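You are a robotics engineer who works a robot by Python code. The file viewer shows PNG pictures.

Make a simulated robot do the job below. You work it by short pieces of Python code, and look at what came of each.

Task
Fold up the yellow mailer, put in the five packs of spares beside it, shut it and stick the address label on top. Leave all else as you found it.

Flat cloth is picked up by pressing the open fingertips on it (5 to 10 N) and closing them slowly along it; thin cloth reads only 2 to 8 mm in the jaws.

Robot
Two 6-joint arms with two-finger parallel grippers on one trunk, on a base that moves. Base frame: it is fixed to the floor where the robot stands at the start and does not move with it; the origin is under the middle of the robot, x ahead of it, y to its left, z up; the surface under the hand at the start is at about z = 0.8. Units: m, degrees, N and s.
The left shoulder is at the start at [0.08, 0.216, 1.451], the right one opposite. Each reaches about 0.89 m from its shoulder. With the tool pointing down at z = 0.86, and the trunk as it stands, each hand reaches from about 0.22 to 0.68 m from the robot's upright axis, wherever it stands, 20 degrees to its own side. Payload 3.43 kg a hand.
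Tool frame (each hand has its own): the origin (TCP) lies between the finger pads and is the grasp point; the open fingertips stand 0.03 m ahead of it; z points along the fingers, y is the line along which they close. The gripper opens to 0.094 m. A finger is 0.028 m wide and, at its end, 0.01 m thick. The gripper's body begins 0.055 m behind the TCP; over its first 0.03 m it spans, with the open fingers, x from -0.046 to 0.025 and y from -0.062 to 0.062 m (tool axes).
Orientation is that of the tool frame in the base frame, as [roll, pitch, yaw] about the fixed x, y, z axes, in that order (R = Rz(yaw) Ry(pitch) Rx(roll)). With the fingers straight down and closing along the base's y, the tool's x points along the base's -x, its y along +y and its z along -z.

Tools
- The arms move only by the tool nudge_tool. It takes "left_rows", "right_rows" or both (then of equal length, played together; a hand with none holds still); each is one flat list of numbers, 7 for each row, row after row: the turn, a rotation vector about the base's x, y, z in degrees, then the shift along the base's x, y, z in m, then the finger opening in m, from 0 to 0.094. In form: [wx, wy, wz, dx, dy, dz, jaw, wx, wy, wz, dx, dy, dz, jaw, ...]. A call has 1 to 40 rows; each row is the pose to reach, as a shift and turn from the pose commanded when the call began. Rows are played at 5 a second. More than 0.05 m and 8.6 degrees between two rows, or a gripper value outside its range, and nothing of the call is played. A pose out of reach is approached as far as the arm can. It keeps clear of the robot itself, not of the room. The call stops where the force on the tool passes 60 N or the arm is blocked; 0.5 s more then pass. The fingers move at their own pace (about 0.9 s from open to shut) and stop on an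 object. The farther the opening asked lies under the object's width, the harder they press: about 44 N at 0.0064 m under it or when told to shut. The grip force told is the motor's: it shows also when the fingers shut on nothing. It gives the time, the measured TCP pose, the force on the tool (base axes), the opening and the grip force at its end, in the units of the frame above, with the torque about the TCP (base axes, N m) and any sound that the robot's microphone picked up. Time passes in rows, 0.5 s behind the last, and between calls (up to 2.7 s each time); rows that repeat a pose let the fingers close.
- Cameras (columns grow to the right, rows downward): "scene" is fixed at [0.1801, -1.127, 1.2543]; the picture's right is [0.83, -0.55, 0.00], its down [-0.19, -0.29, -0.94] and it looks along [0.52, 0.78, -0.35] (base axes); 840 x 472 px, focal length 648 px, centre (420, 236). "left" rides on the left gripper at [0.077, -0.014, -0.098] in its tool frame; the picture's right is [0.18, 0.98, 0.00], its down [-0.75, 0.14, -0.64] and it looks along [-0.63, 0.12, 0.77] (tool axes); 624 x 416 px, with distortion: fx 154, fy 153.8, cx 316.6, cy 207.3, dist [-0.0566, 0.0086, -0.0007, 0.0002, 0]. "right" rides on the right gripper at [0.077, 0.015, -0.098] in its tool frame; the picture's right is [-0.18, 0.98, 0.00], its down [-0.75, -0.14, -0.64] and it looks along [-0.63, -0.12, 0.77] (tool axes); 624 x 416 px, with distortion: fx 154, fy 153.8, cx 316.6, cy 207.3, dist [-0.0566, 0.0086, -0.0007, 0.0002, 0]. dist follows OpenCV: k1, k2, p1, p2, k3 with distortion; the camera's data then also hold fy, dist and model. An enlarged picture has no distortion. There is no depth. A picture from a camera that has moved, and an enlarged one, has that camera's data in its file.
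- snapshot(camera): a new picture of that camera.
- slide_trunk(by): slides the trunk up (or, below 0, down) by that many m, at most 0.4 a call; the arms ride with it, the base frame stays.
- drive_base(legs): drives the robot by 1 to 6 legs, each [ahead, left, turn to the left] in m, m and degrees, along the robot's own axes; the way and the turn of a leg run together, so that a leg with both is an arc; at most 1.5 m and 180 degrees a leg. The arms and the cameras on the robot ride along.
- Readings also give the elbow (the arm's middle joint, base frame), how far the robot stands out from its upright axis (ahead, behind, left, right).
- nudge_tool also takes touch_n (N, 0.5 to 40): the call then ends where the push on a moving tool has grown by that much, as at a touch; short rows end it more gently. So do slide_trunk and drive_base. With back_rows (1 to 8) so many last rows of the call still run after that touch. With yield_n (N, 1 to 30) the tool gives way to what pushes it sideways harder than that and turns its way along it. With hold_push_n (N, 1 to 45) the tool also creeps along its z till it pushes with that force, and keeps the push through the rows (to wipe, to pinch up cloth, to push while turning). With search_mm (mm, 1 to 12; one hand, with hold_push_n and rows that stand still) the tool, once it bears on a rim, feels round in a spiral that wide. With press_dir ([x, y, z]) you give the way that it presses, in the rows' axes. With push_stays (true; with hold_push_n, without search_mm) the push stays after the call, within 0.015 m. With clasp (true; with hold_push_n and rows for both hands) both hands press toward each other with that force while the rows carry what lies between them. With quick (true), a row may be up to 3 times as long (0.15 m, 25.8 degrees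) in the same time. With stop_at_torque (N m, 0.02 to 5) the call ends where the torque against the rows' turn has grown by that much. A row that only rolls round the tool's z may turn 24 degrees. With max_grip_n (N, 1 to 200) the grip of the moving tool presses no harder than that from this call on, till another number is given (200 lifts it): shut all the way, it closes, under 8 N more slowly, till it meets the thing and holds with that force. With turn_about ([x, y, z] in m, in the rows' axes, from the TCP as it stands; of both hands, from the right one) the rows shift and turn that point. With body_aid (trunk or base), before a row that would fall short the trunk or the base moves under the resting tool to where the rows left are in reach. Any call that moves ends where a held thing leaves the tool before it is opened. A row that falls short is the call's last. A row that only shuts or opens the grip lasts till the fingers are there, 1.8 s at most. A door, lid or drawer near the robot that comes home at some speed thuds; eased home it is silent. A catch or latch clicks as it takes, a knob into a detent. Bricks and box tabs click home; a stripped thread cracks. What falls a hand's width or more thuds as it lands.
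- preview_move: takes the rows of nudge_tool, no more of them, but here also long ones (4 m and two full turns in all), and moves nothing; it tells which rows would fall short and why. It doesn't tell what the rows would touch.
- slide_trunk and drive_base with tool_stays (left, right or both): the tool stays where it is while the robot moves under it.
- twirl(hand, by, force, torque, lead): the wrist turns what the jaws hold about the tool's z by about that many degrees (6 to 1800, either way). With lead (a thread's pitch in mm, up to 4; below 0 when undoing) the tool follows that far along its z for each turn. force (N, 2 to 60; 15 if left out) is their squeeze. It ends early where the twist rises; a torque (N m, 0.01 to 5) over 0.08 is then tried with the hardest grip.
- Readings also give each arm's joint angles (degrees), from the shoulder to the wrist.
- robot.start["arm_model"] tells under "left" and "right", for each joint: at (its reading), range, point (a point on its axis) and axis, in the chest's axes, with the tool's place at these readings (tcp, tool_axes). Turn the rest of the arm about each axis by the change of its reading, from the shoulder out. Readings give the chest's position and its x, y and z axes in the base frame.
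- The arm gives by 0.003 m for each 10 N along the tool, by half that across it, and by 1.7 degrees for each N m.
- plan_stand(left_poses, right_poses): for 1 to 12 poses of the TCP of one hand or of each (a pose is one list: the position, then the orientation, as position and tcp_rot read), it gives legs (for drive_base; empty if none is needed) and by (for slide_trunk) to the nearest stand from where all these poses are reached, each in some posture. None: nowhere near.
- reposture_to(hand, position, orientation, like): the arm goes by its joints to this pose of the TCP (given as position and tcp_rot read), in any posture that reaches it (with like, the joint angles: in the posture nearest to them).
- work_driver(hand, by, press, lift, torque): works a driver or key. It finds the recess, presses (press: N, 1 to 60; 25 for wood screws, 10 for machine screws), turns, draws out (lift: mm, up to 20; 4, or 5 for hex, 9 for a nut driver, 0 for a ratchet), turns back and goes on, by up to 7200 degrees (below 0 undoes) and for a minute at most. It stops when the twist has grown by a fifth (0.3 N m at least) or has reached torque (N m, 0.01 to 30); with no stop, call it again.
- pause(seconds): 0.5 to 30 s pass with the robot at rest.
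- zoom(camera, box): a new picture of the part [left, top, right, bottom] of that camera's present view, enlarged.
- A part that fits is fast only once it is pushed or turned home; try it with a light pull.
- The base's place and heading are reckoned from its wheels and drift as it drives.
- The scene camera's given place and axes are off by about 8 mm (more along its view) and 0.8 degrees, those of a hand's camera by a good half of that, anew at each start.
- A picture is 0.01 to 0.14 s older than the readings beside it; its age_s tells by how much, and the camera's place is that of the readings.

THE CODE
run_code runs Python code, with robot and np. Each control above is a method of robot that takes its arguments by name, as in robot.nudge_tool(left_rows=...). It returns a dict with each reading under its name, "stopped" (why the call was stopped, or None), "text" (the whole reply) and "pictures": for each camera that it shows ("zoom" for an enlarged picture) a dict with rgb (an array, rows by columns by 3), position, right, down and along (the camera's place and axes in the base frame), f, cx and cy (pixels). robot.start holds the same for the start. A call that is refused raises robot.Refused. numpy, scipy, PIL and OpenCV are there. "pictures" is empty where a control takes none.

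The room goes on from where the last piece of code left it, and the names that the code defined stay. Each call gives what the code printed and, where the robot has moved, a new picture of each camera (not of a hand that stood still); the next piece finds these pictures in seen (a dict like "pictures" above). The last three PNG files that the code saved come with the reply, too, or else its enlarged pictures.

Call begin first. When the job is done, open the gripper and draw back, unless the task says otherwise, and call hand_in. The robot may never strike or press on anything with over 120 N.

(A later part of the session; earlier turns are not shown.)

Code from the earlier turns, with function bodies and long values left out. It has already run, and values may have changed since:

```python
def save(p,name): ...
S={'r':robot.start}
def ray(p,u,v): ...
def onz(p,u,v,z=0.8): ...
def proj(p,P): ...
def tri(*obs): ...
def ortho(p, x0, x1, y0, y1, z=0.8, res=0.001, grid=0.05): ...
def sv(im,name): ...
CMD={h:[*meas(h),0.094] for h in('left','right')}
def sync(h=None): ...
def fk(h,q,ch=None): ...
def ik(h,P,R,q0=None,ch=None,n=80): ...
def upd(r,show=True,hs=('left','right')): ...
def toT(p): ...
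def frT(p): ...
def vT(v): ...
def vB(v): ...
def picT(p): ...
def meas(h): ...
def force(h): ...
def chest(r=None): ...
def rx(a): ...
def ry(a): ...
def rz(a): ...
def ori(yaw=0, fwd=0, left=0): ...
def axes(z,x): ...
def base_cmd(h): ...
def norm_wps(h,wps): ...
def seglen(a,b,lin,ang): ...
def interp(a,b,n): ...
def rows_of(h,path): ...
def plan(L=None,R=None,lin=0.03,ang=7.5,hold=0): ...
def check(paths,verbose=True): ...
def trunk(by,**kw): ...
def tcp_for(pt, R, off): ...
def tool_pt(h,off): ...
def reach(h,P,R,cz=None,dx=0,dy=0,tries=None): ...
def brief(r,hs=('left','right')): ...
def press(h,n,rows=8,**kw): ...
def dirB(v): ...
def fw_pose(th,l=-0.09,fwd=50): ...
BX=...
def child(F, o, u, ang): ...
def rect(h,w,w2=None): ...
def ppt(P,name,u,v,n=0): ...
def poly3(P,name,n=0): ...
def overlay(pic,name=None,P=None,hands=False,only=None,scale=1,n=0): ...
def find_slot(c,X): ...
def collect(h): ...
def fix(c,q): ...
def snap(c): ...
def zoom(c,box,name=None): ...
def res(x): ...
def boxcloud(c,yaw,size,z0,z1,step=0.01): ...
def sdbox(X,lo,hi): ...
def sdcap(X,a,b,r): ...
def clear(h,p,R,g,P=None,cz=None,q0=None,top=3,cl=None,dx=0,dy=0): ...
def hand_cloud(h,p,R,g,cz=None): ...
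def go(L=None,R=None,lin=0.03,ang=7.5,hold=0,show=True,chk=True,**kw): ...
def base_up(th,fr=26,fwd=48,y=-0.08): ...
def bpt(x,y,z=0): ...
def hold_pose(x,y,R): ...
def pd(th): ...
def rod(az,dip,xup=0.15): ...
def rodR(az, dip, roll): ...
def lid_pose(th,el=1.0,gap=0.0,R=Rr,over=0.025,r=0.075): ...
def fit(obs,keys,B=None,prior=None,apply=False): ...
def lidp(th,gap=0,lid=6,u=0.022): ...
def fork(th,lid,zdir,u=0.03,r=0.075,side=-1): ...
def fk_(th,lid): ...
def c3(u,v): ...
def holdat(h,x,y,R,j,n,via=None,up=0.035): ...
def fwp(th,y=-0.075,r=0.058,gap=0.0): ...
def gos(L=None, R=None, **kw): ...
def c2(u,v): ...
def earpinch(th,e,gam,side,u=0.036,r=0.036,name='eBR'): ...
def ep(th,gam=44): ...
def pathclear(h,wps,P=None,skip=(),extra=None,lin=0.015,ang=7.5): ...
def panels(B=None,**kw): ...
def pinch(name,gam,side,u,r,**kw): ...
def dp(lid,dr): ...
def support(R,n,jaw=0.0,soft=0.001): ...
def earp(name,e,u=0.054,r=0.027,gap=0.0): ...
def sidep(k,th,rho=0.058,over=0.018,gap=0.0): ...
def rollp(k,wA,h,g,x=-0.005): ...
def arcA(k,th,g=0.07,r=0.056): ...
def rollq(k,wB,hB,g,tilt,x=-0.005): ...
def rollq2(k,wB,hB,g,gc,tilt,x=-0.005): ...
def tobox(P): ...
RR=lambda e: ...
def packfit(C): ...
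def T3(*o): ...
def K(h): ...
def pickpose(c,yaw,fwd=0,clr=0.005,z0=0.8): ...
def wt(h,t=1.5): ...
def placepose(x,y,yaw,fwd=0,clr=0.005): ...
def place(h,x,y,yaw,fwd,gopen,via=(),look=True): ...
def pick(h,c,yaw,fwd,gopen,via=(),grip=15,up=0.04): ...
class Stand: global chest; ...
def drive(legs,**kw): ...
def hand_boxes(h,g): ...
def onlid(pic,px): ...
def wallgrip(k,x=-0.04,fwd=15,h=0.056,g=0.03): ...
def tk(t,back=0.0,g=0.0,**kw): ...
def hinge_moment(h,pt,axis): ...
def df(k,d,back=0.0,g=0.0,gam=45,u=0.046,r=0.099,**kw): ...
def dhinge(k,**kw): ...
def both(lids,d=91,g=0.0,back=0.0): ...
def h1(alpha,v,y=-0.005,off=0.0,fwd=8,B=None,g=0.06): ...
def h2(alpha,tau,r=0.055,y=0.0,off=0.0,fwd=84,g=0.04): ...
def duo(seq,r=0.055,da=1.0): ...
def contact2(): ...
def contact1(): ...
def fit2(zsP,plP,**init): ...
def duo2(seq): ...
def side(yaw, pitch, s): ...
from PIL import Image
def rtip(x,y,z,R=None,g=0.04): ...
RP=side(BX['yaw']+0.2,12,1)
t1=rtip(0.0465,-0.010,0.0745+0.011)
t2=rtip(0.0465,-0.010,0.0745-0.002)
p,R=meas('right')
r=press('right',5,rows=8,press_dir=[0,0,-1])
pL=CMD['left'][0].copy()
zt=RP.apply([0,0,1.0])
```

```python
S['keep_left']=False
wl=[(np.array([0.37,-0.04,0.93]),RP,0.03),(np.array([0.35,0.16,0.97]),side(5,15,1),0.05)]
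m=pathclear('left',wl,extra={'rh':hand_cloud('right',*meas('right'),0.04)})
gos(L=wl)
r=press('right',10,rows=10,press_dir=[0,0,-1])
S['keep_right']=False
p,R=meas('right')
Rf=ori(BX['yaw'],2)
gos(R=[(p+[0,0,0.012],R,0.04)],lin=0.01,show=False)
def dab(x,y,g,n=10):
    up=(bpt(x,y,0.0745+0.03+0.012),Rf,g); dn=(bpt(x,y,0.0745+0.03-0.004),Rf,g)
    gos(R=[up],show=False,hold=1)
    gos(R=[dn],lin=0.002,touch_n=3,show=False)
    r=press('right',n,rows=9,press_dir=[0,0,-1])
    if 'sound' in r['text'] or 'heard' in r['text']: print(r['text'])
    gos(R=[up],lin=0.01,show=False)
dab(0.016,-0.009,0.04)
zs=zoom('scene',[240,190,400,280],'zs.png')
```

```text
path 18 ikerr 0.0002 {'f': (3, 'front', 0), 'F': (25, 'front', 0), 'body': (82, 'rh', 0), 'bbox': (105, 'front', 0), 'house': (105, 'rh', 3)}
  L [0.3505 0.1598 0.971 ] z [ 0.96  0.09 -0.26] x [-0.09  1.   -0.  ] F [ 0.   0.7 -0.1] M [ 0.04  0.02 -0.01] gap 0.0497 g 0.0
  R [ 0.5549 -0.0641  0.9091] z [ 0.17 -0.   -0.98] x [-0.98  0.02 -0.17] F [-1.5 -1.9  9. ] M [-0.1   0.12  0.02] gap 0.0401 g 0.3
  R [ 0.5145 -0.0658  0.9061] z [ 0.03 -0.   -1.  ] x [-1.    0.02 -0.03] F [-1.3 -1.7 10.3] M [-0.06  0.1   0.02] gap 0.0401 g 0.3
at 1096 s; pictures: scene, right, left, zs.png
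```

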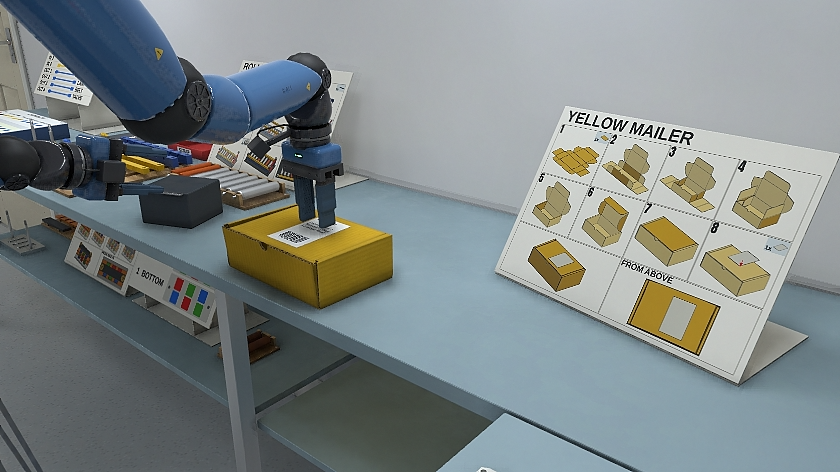

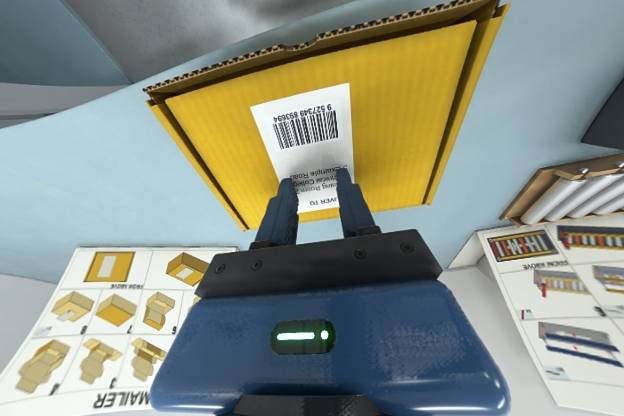

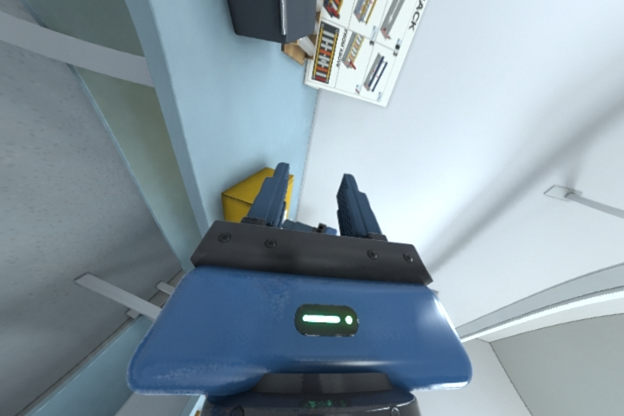

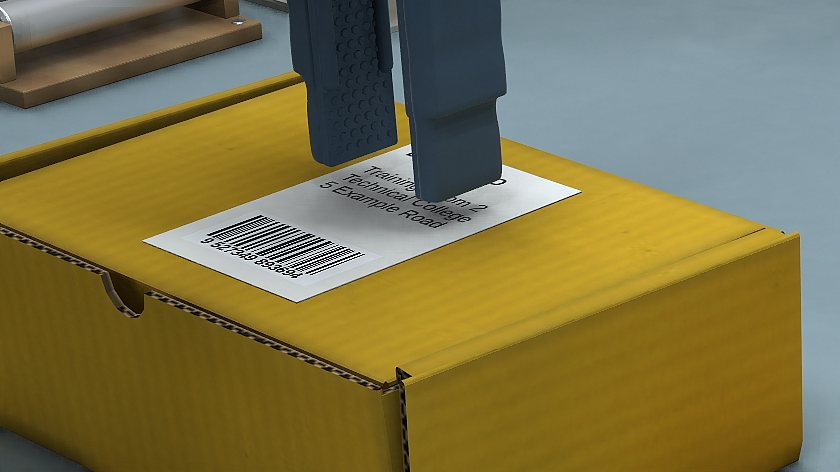

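```python
for x,g in [(-0.012,0.046),(-0.039,0.046),(-0.038,0.004),(0.002,0.004),(0.042,0.004),(0.044,0.046)]:
    dab(x,-0.008,g)
gos(R=[(bpt(0.03,-0.008,0.0745+0.03+0.07),ori(BX['yaw'],5),0.06)])
zs=zoom('scene',[215,185,405,315],'zs.png')
zr=zoom('right',[180,20,450,200],'zr.png')
```

```text
R [ 0.4902 -0.064   0.9059] z [ 0.04 -0.   -1.  ] x [-1.    0.02 -0.04] F [-1.9 -1.3  9.8] M [-0.02  0.11 -0.01] gap 0.0462 g 0.1
  R [ 0.4623 -0.064   0.9054] z [ 0.03  0.   -1.  ] x [-1.    0.02 -0.03] F [-1.5 -1.2 11. ] M [-0.12  0.   -0.04] gap 0.0461 g 0.5
  R [ 0.4617 -0.066   0.9047] z [ 0.03 -0.   -1.  ] x [-1.    0.02 -0.03] F [-1.6 -1.1  8.6] M [-0.02  0.09  0.  ] gap 0.0045 g 0.1
  R [ 0.5023 -0.0658  0.9049] z [ 0.03  0.   -1.  ] x [-1.    0.02 -0.03] F [-1.5 -2.3 10.4] M [-0.04  0.16  0.  ] gap 0.0043 g 0.1
  R [ 0.5452 -0.0645  0.9064] z [ 0.03 -0.   -1.  ] x [-1.    0.02 -0.03] F [-0.8 -1.2  9.5] M [-0.01  0.13  0.01] gap 0.0042 g 0.1
  R [ 0.544  -0.0655  0.9066] z [ 0.03  0.   -1.  ] x [-1.    0.02 -0.03] F [-2.1 -0.8  8.3] M [-0.07  0.11 -0.02] gap 0.0459 g 0.5
  R [ 0.5318 -0.0657  0.9767] z [ 0.08 -0.   -1.  ] x [-1.    0.02 -0.08] F [ 0.5  1.1 -1.2] M [ 0.   -0.02  0.01] gap 0.0603 g 0.1
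at 1134 s; pictures: scene, right, zs.png, zr.png
```

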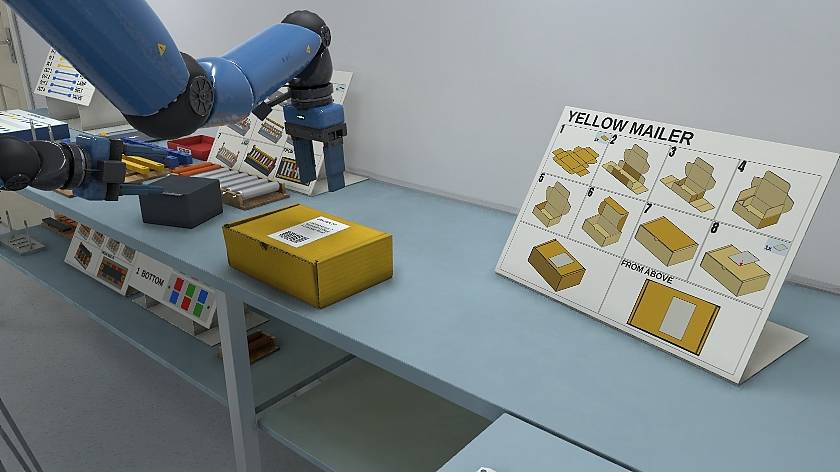

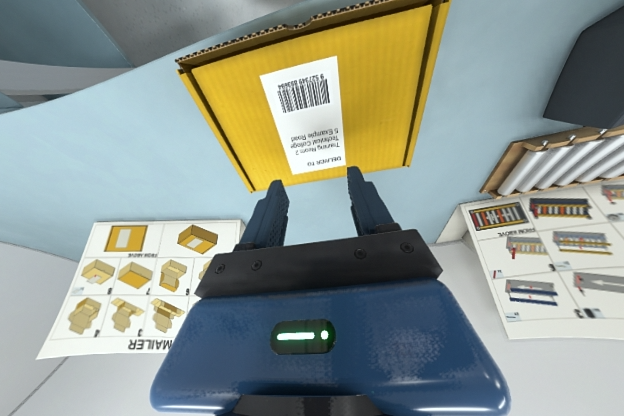

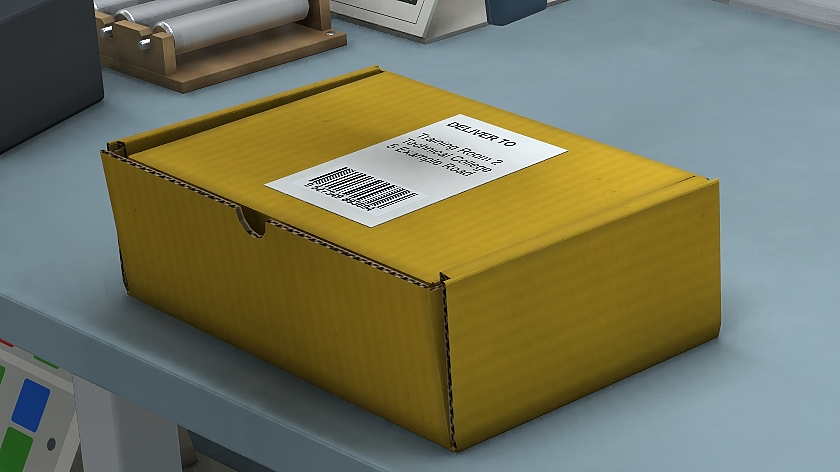

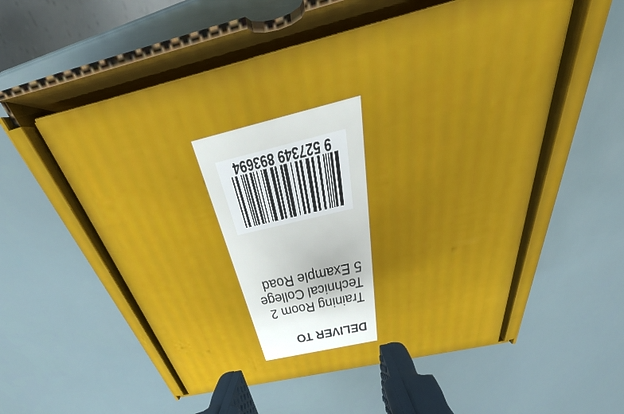

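```python
z0=zoom('scene',[215,185,405,315])
up=(bpt(-0.038,-0.008,0.0745+0.03+0.012),Rf,0.03); dn=(bpt(-0.038,-0.008,0.0745+0.03-0.004),Rf,0.03)
gos(R=[up],show=False,hold=1)
gos(R=[dn],lin=0.002,touch_n=3,show=False)
p=CMD['right'][0].copy(); ux=bpt(1,0,0)-bpt(0,0,0)
gos(R=[(p+ux*0.015,Rf,0.03)],lin=0.002,hold_push_n=5,press_dir=[0,0,-1])
zs=zoom('scene',[215,185,405,315],'zs.png')
import cv2
d=np.abs(zs['rgb'].astype(int)-z0['rgb'].astype(int)).astype(np.uint8)
Image.fromarray(np.clip(d.astype(int)*3,0,255).astype(np.uint8)).save('diff.png')
```

```text
R [ 0.4768 -0.0652  0.9042] z [ 0.03 -0.   -1.  ] x [-1.    0.01 -0.03] F [-2.   1.6  5.7] M [0.05 0.04 0.01] gap 0.03 g 0.0
at 1140 s; pictures: scene, right, zs.png, diff.png
```

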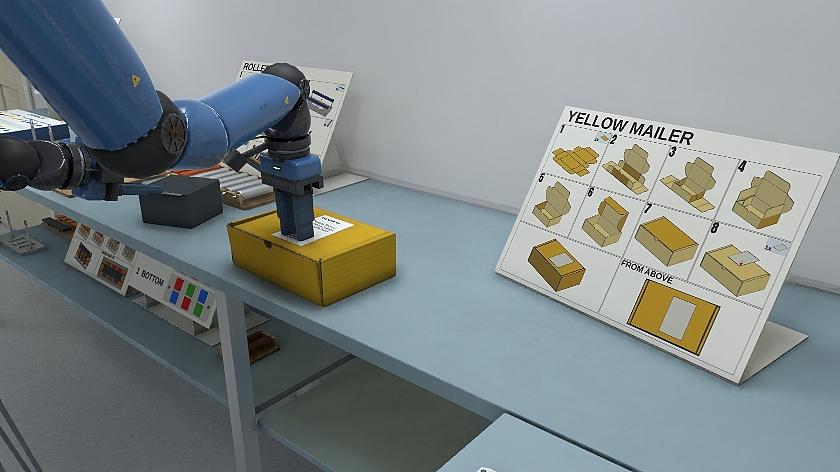

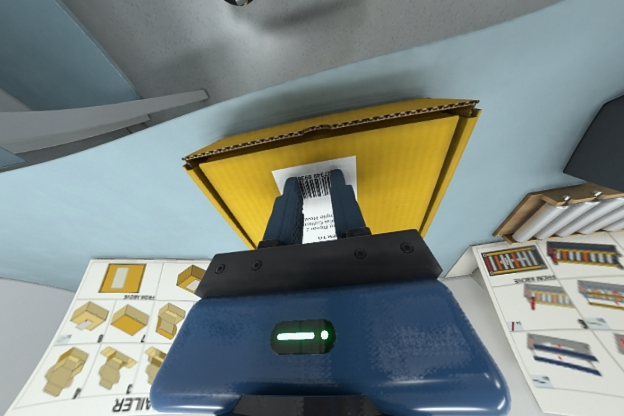

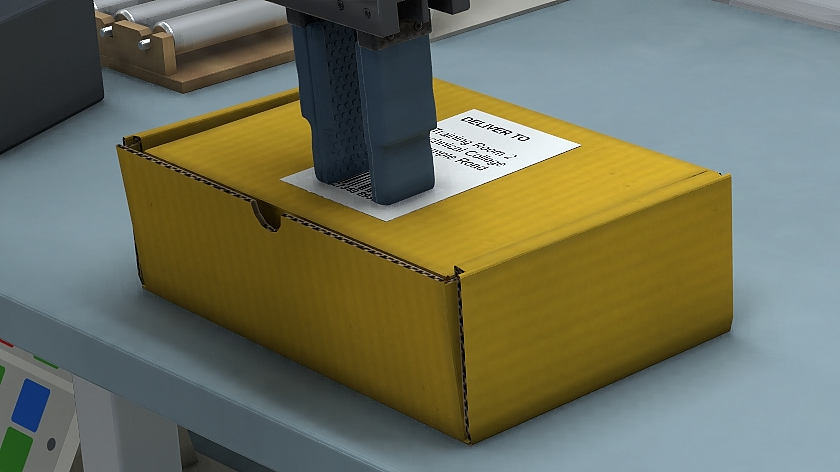

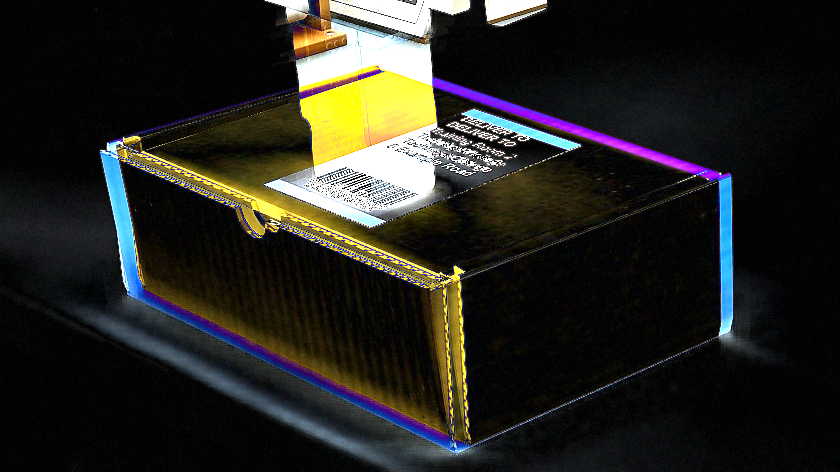

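```python
print(tobox(onz(z0,719,181,0.878)),tobox(onz(zs,731,174,0.878)),tobox(onz(z0,455,450,0.80)),tobox(onz(zs,470,443,0.80)),tobox(onz(z0,128,294,0.80)),tobox(onz(zs,143,287,0.80)))
p,R=meas('right')
gos(R=[(p+[0,0,0.02],Rf,0.03)],lin=0.01,show=False)
print(BX)
BX['c']=np.array(BX['c'])+ux*0.0125
RB_=side(BX['yaw'],12,1)
tipL=bpt(-0.078-0.015,-0.008,0.028)
pB=tipL-RB_.apply([0,0,0.03])
wl=[(np.array([0.35,0.05,0.90]),RB_,0.0),(pB-ux*0.02,RB_,0.0),(pB,RB_,0.0)]
m=pathclear('left',wl,extra={'rh':hand_cloud('right',*meas('right'),0.03)})
print(pB)
```

```text
[ 0.0738 -0.1252  0.0765] [ 0.0836 -0.1232  0.0765] [-0.0757 -0.1155 -0.0015] [-0.0675 -0.1154 -0.0015] [-0.0732  0.1267 -0.0015] [-0.0637  0.1285 -0.0015]
{'c': array([ 0.5012, -0.0565,  0.8015]), 'yaw': np.float64(-0.9841430693813422), 'front': np.float64(86.92942694660273), 'back': np.float64(89.81594058777546), 'lid': np.float64(90.98405941222454), 'tuck': 85, 'dL': np.float64(88.3284728295761), 'dR': np.float64(87.64349921978139), 'eFL': 90, 'eFR': 90, 'eBL': 90, 'eBR': 90, 'oL': 90, 'oR': 88, 's1L': 90, 's2L': 90, 's1R': 90, 's2R': 90, 'pitch': 0}
  path 20 ikerr 0.0002 {'f': (11, 'front', 19), 'F': (20, 'table', 19), 'body': (65, 'table', 19), 'bbox': (85, 'table', 19), 'house': (102, 'rh', 10)}
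[ 0.3912 -0.0626  0.8357]
at 1141 s; pictures: scene, right
```

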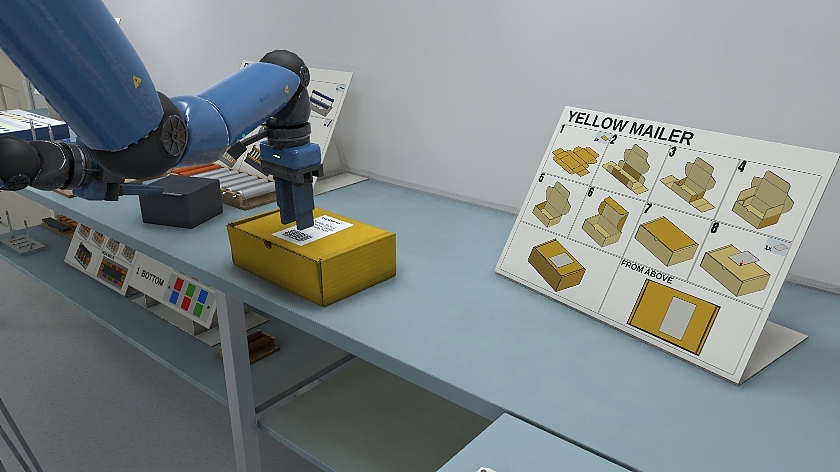

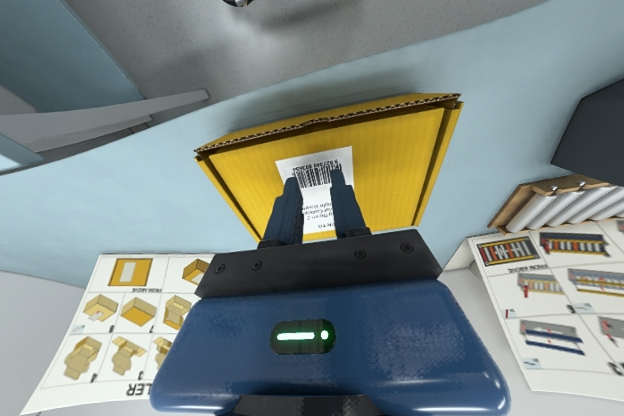

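```python
BX['c']=BX['c']-ux*0.0033
pB2=bpt(-0.0795,-0.008,0.028)-RB_.apply([0,0,0.03])-ux*0.002
gos(L=wl[:2]+[(pB2-ux*0.008,RB_,0.0)],max_grip_n=10)
gos(L=[(pB2,RB_,0.0)],lin=0.002,touch_n=2,hold=1)
up=(bpt(0.02,-0.008,0.0745+0.03+0.012),Rf,0.03); dn=(bpt(0.02,-0.008,0.0745+0.03-0.004),Rf,0.03)
gos(R=[up],show=False,hold=1)
gos(R=[dn],lin=0.002,touch_n=3,show=False)
z0=zoom('scene',[215,185,405,315])
p=CMD['right'][0].copy()
gos(R=[(p-ux*0.014,Rf,0.03)],lin=0.002,hold_push_n=4,press_dir=[0,0,-1])
brief(S['r'],('left',))
zs=zoom('scene',[215,185,405,315],'zs.png')
d=np.abs(zs['rgb'].astype(int)-z0['rgb'].astype(int)).astype(np.uint8)
Image.fromarray(np.clip(d.astype(int)*3,0,255).astype(np.uint8)).save('diff.png')
```

```text
L [ 0.3934 -0.0653  0.8375] z [ 0.98 -0.02 -0.21] x [0.02 1.   0.  ] F [-0.   0.2 -0.3] M [ 0.02 -0.02  0.02] gap 0.0107 g 0.1
  L [ 0.3984 -0.061   0.8353] z [ 0.98 -0.02 -0.21] x [0.02 1.   0.  ] F [-0.4 -0.1  0. ] M [-0.04  0.    0.06] gap 0.0 g 13.7
  R [ 0.5144 -0.0642  0.9054] z [ 0.03 -0.   -1.  ] x [-1.    0.02 -0.03] F [ 2.4 -0.5  4.3] M [-0.01 -0.01  0.02] gap 0.03 g 0.0
  L [ 0.3982 -0.0609  0.8352] z [ 0.98 -0.02 -0.21] x [0.02 1.   0.  ] F [-0.5  1.   0.5] M [0.04 0.03 0.02] gap 0.0 g 14.0
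at 1150 s; pictures: scene, right, left, zs.png, diff.png
```

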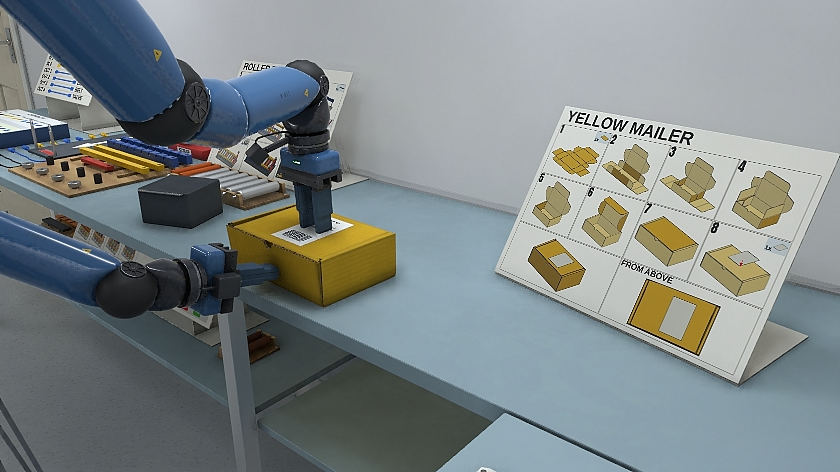

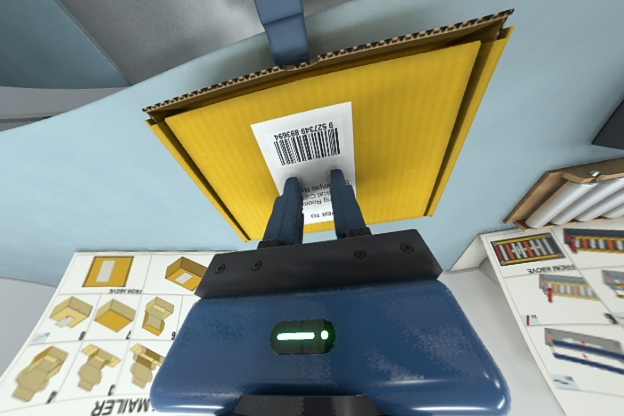

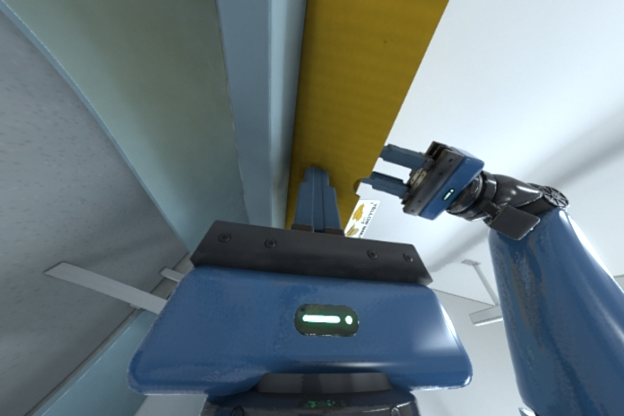

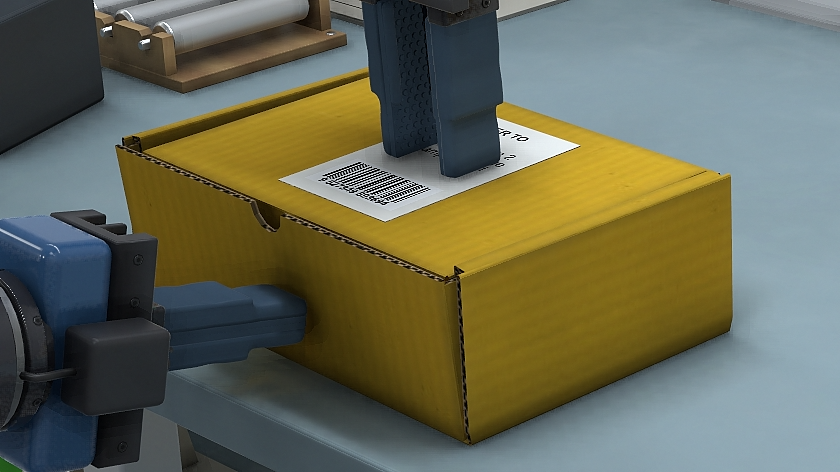

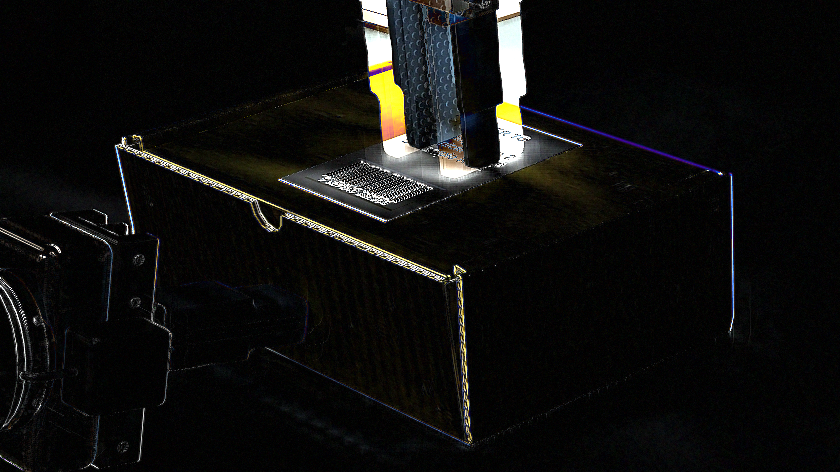

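```python
p,R=meas('right')
gos(R=[(p+[0,0,0.03],Rf,0.03)],lin=0.01,show=False)
wl=[(pB2-ux*0.04,RB_,0.0),(np.array([0.33,0.05,0.91]),RB_,0.05),(np.array([0.31,0.17,0.97]),side(5,20,1),0.09)]
print(pathclear('left',wl,extra={'rh':hand_cloud('right',*meas('right'),0.03)}))
gos(L=wl,max_grip_n=200)
wr=[(np.array([0.49,-0.08,1.0]),ori(0,10),0.06),(np.array([0.42,-0.15,1.04]),ori(0,20),0.09)]
gos(R=wr)
zr=zoom('right',[230,50,520,243],'zr.png')
drive([[-0.15,0,0]])
r=robot.pause(seconds=3); upd(r)
ps=snap('scene')
s0=robot.start['pictures']['scene']['rgb']
Image.fromarray(np.vstack([s0,ps['rgb']])).resize((1260,1416),Image.LANCZOS).save('cmp.png')
zs=zoom('scene',[215,185,415,315],'zs.png')
```

```text
path 23 ikerr 0.0001 {'f': (13, 'table', 3), 'F': (20, 'table', 0), 'body': (70, 'table', 0), 'bbox': (91, 'table', 0), 'house': (153, 'rh', 9)}
13
  L [0.3081 0.1676 0.9715] z [ 0.94  0.09 -0.34] x [-0.09  1.    0.  ] F [ 0.7 -0.5 -0.9] M [0.01 0.01 0.03] gap 0.0899 g 0.0
  R [ 0.4204 -0.1486  1.0416] z [ 0.34 -0.   -0.94] x [-0.94 -0.   -0.34] F [ 0.  -0.2  0.2] M [ 0.04 -0.02  0.01] gap 0.0897 g 0.1
  L [0.156  0.1683 0.971 ] z [ 0.94  0.09 -0.34] x [-0.09  1.   -0.  ] F [ 0.9 -0.6  0.6] M [0.01 0.04 0.  ] gap 0.0899 g 0.1
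  R [ 0.2672 -0.1494  1.0418] z [ 0.34  0.   -0.94] x [-0.94 -0.01 -0.34] F [0.3 0.3 0.6] M [ 0.01  0.01 -0.01] gap 0.0897 g 0.2
  base T [-0.237 -0.065] hd 0.5 chest [-0.239 -0.062  1.413]
  L [0.1595 0.1686 0.9713] z [ 0.94  0.09 -0.34] x [-0.09  1.   -0.  ] F [ 1.2 -0.3 -0.1] M [ 0.01  0.01 -0.02] gap 0.0899 g 0.0
  R [ 0.2702 -0.1493  1.0412] z [ 0.34 -0.   -0.94] x [-0.94 -0.01 -0.34] F [-0.5  0.7 -0.2] M [-0.01  0.    0.02] gap 0.0897 g 0.1
at 1161 s; pictures: scene, right, left, zr.png, cmp.png, zs.png
```

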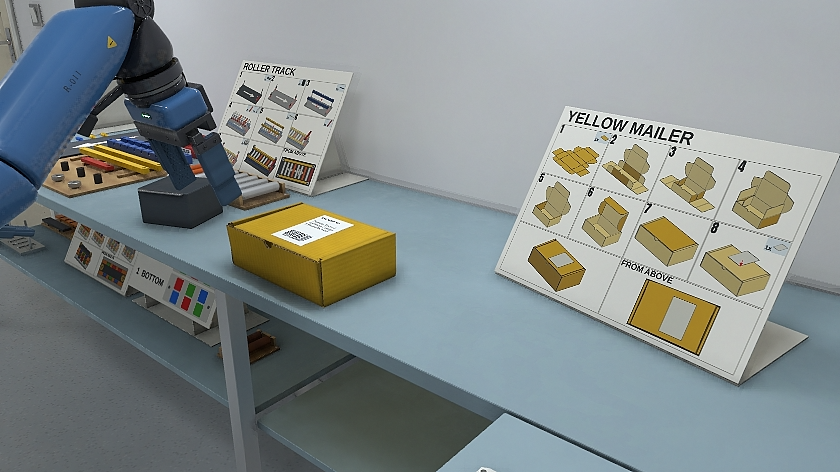

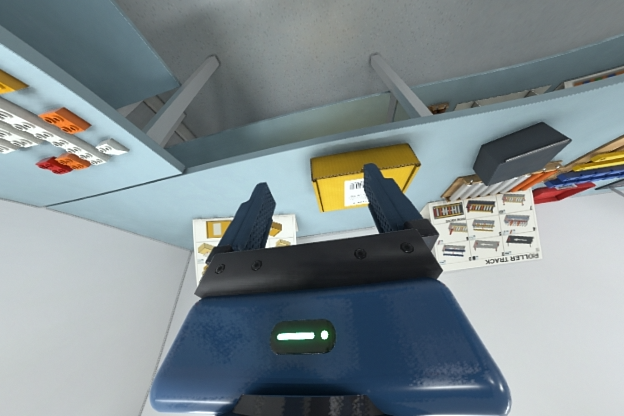

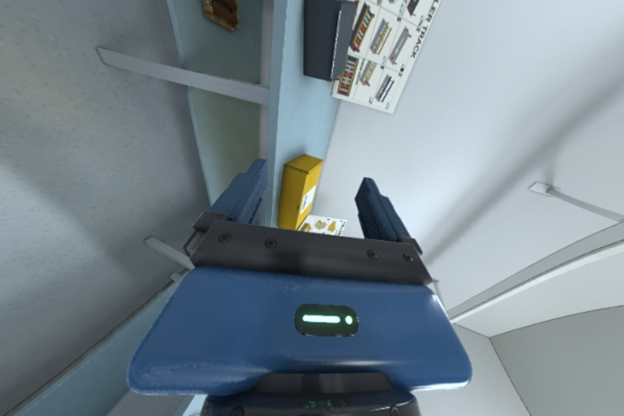

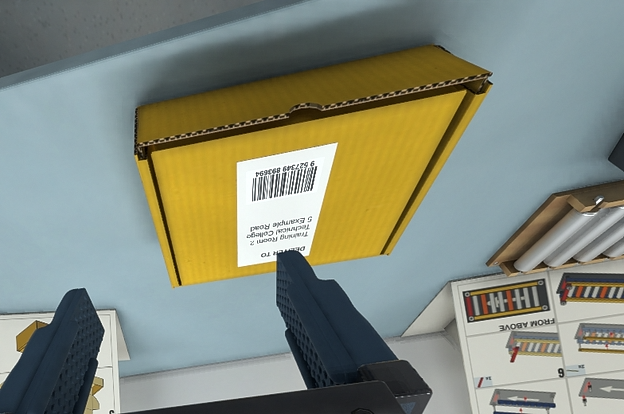

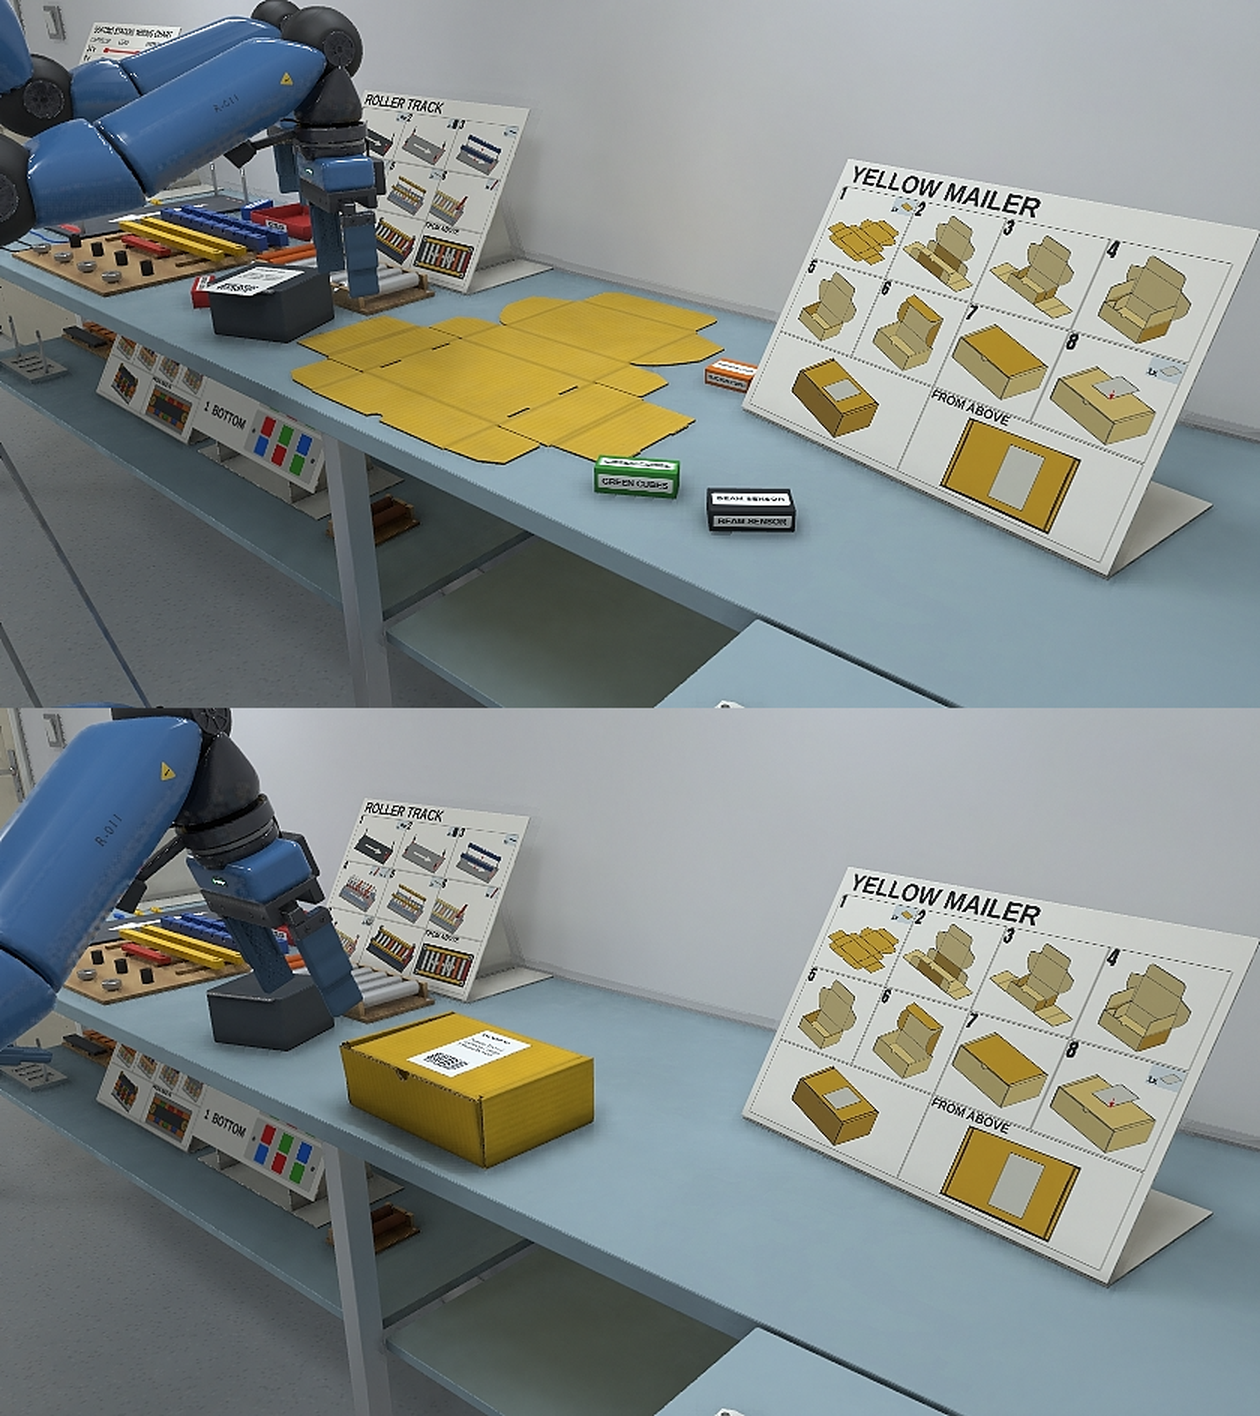

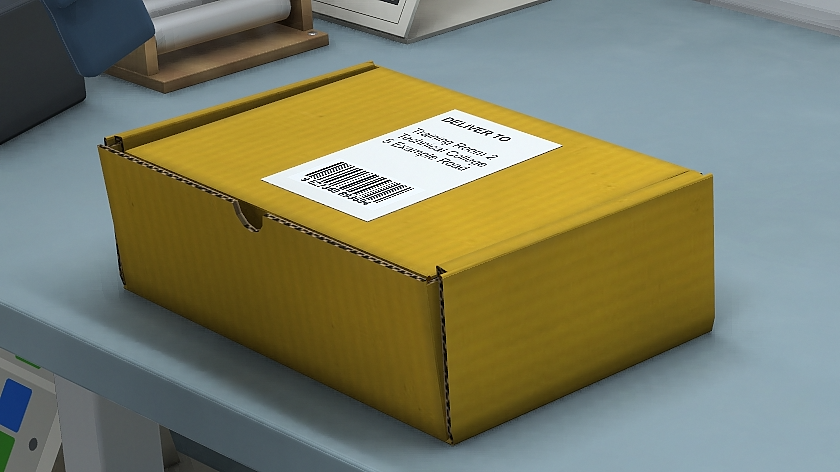

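```python
for nm,a,b in [('topR',(136,147),(432,283)),('botR',(138,107),(450,443)),('topL',(490,73),(98,147)),('botL',(437,45),(125,287))]:
    X,e=tri((zr,*a),(zs,*b)); print(nm,np.round(tobox(X),4),e)
for nm,u,v,z in [('lidR',152,153,0.8765),('lidL',466,90,0.8765),('frontR',137,148,0.877),('frontL',489,74,0.877),('botR',138,107,0.801),('botL',437,45,0.801)]:
    print(nm,np.round(tobox(onz(zr,u,v,z)),4))
z1=zoom('scene',[300,245,345,312],'z1.png')
z2=zoom('scene',[218,212,263,272],'z2.png')
```

```text
topR [-0.0826 -0.118   0.074 ] [0.0008, 0.0008]
botR [-0.0781 -0.1184  0.001 ] [0.0016, 0.0016]
topL [-0.0844  0.1159  0.0764] [0.0012, 0.0012]
botL [-0.0744  0.1239  0.0004] [0.001, 0.001]
lidR [-0.076  -0.1079  0.075 ]
lidL [-0.0753  0.1067  0.075 ]
frontR [-0.0818 -0.1176  0.0755]
frontL [-0.0824  0.1158  0.0755]
botR [-0.0759 -0.1193 -0.0005]
botL [-0.0731  0.124  -0.0005]
at 1161 s; pictures: z1.png, z2.png
```

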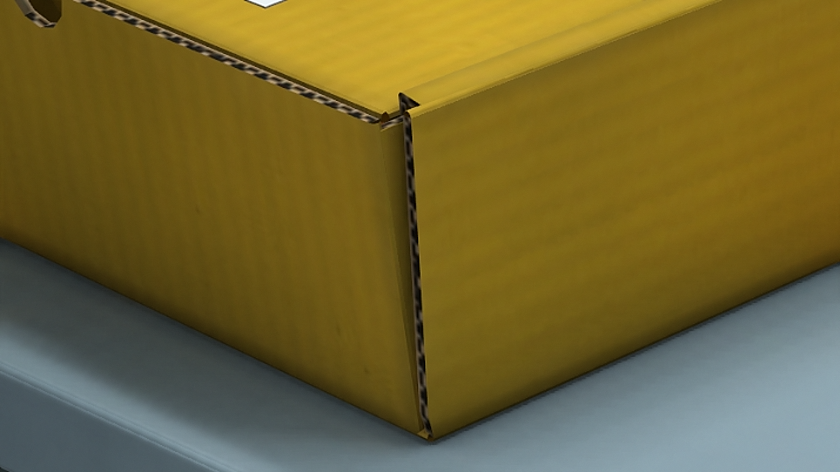

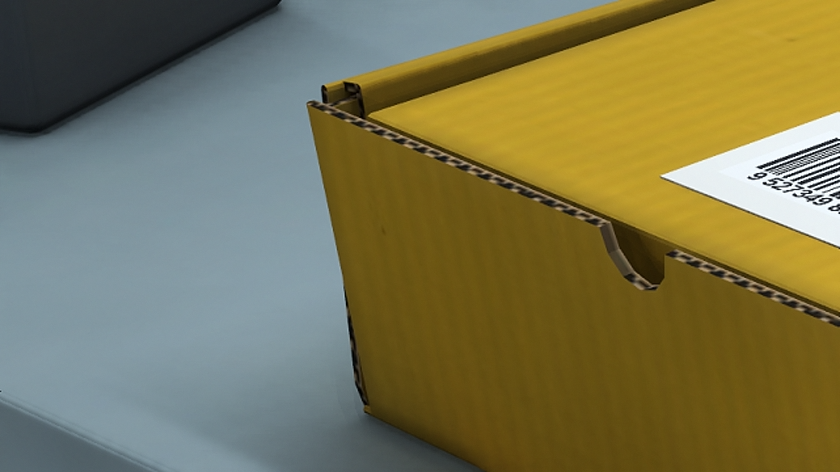

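Request:
hand_in()

```text
Handed in.
```

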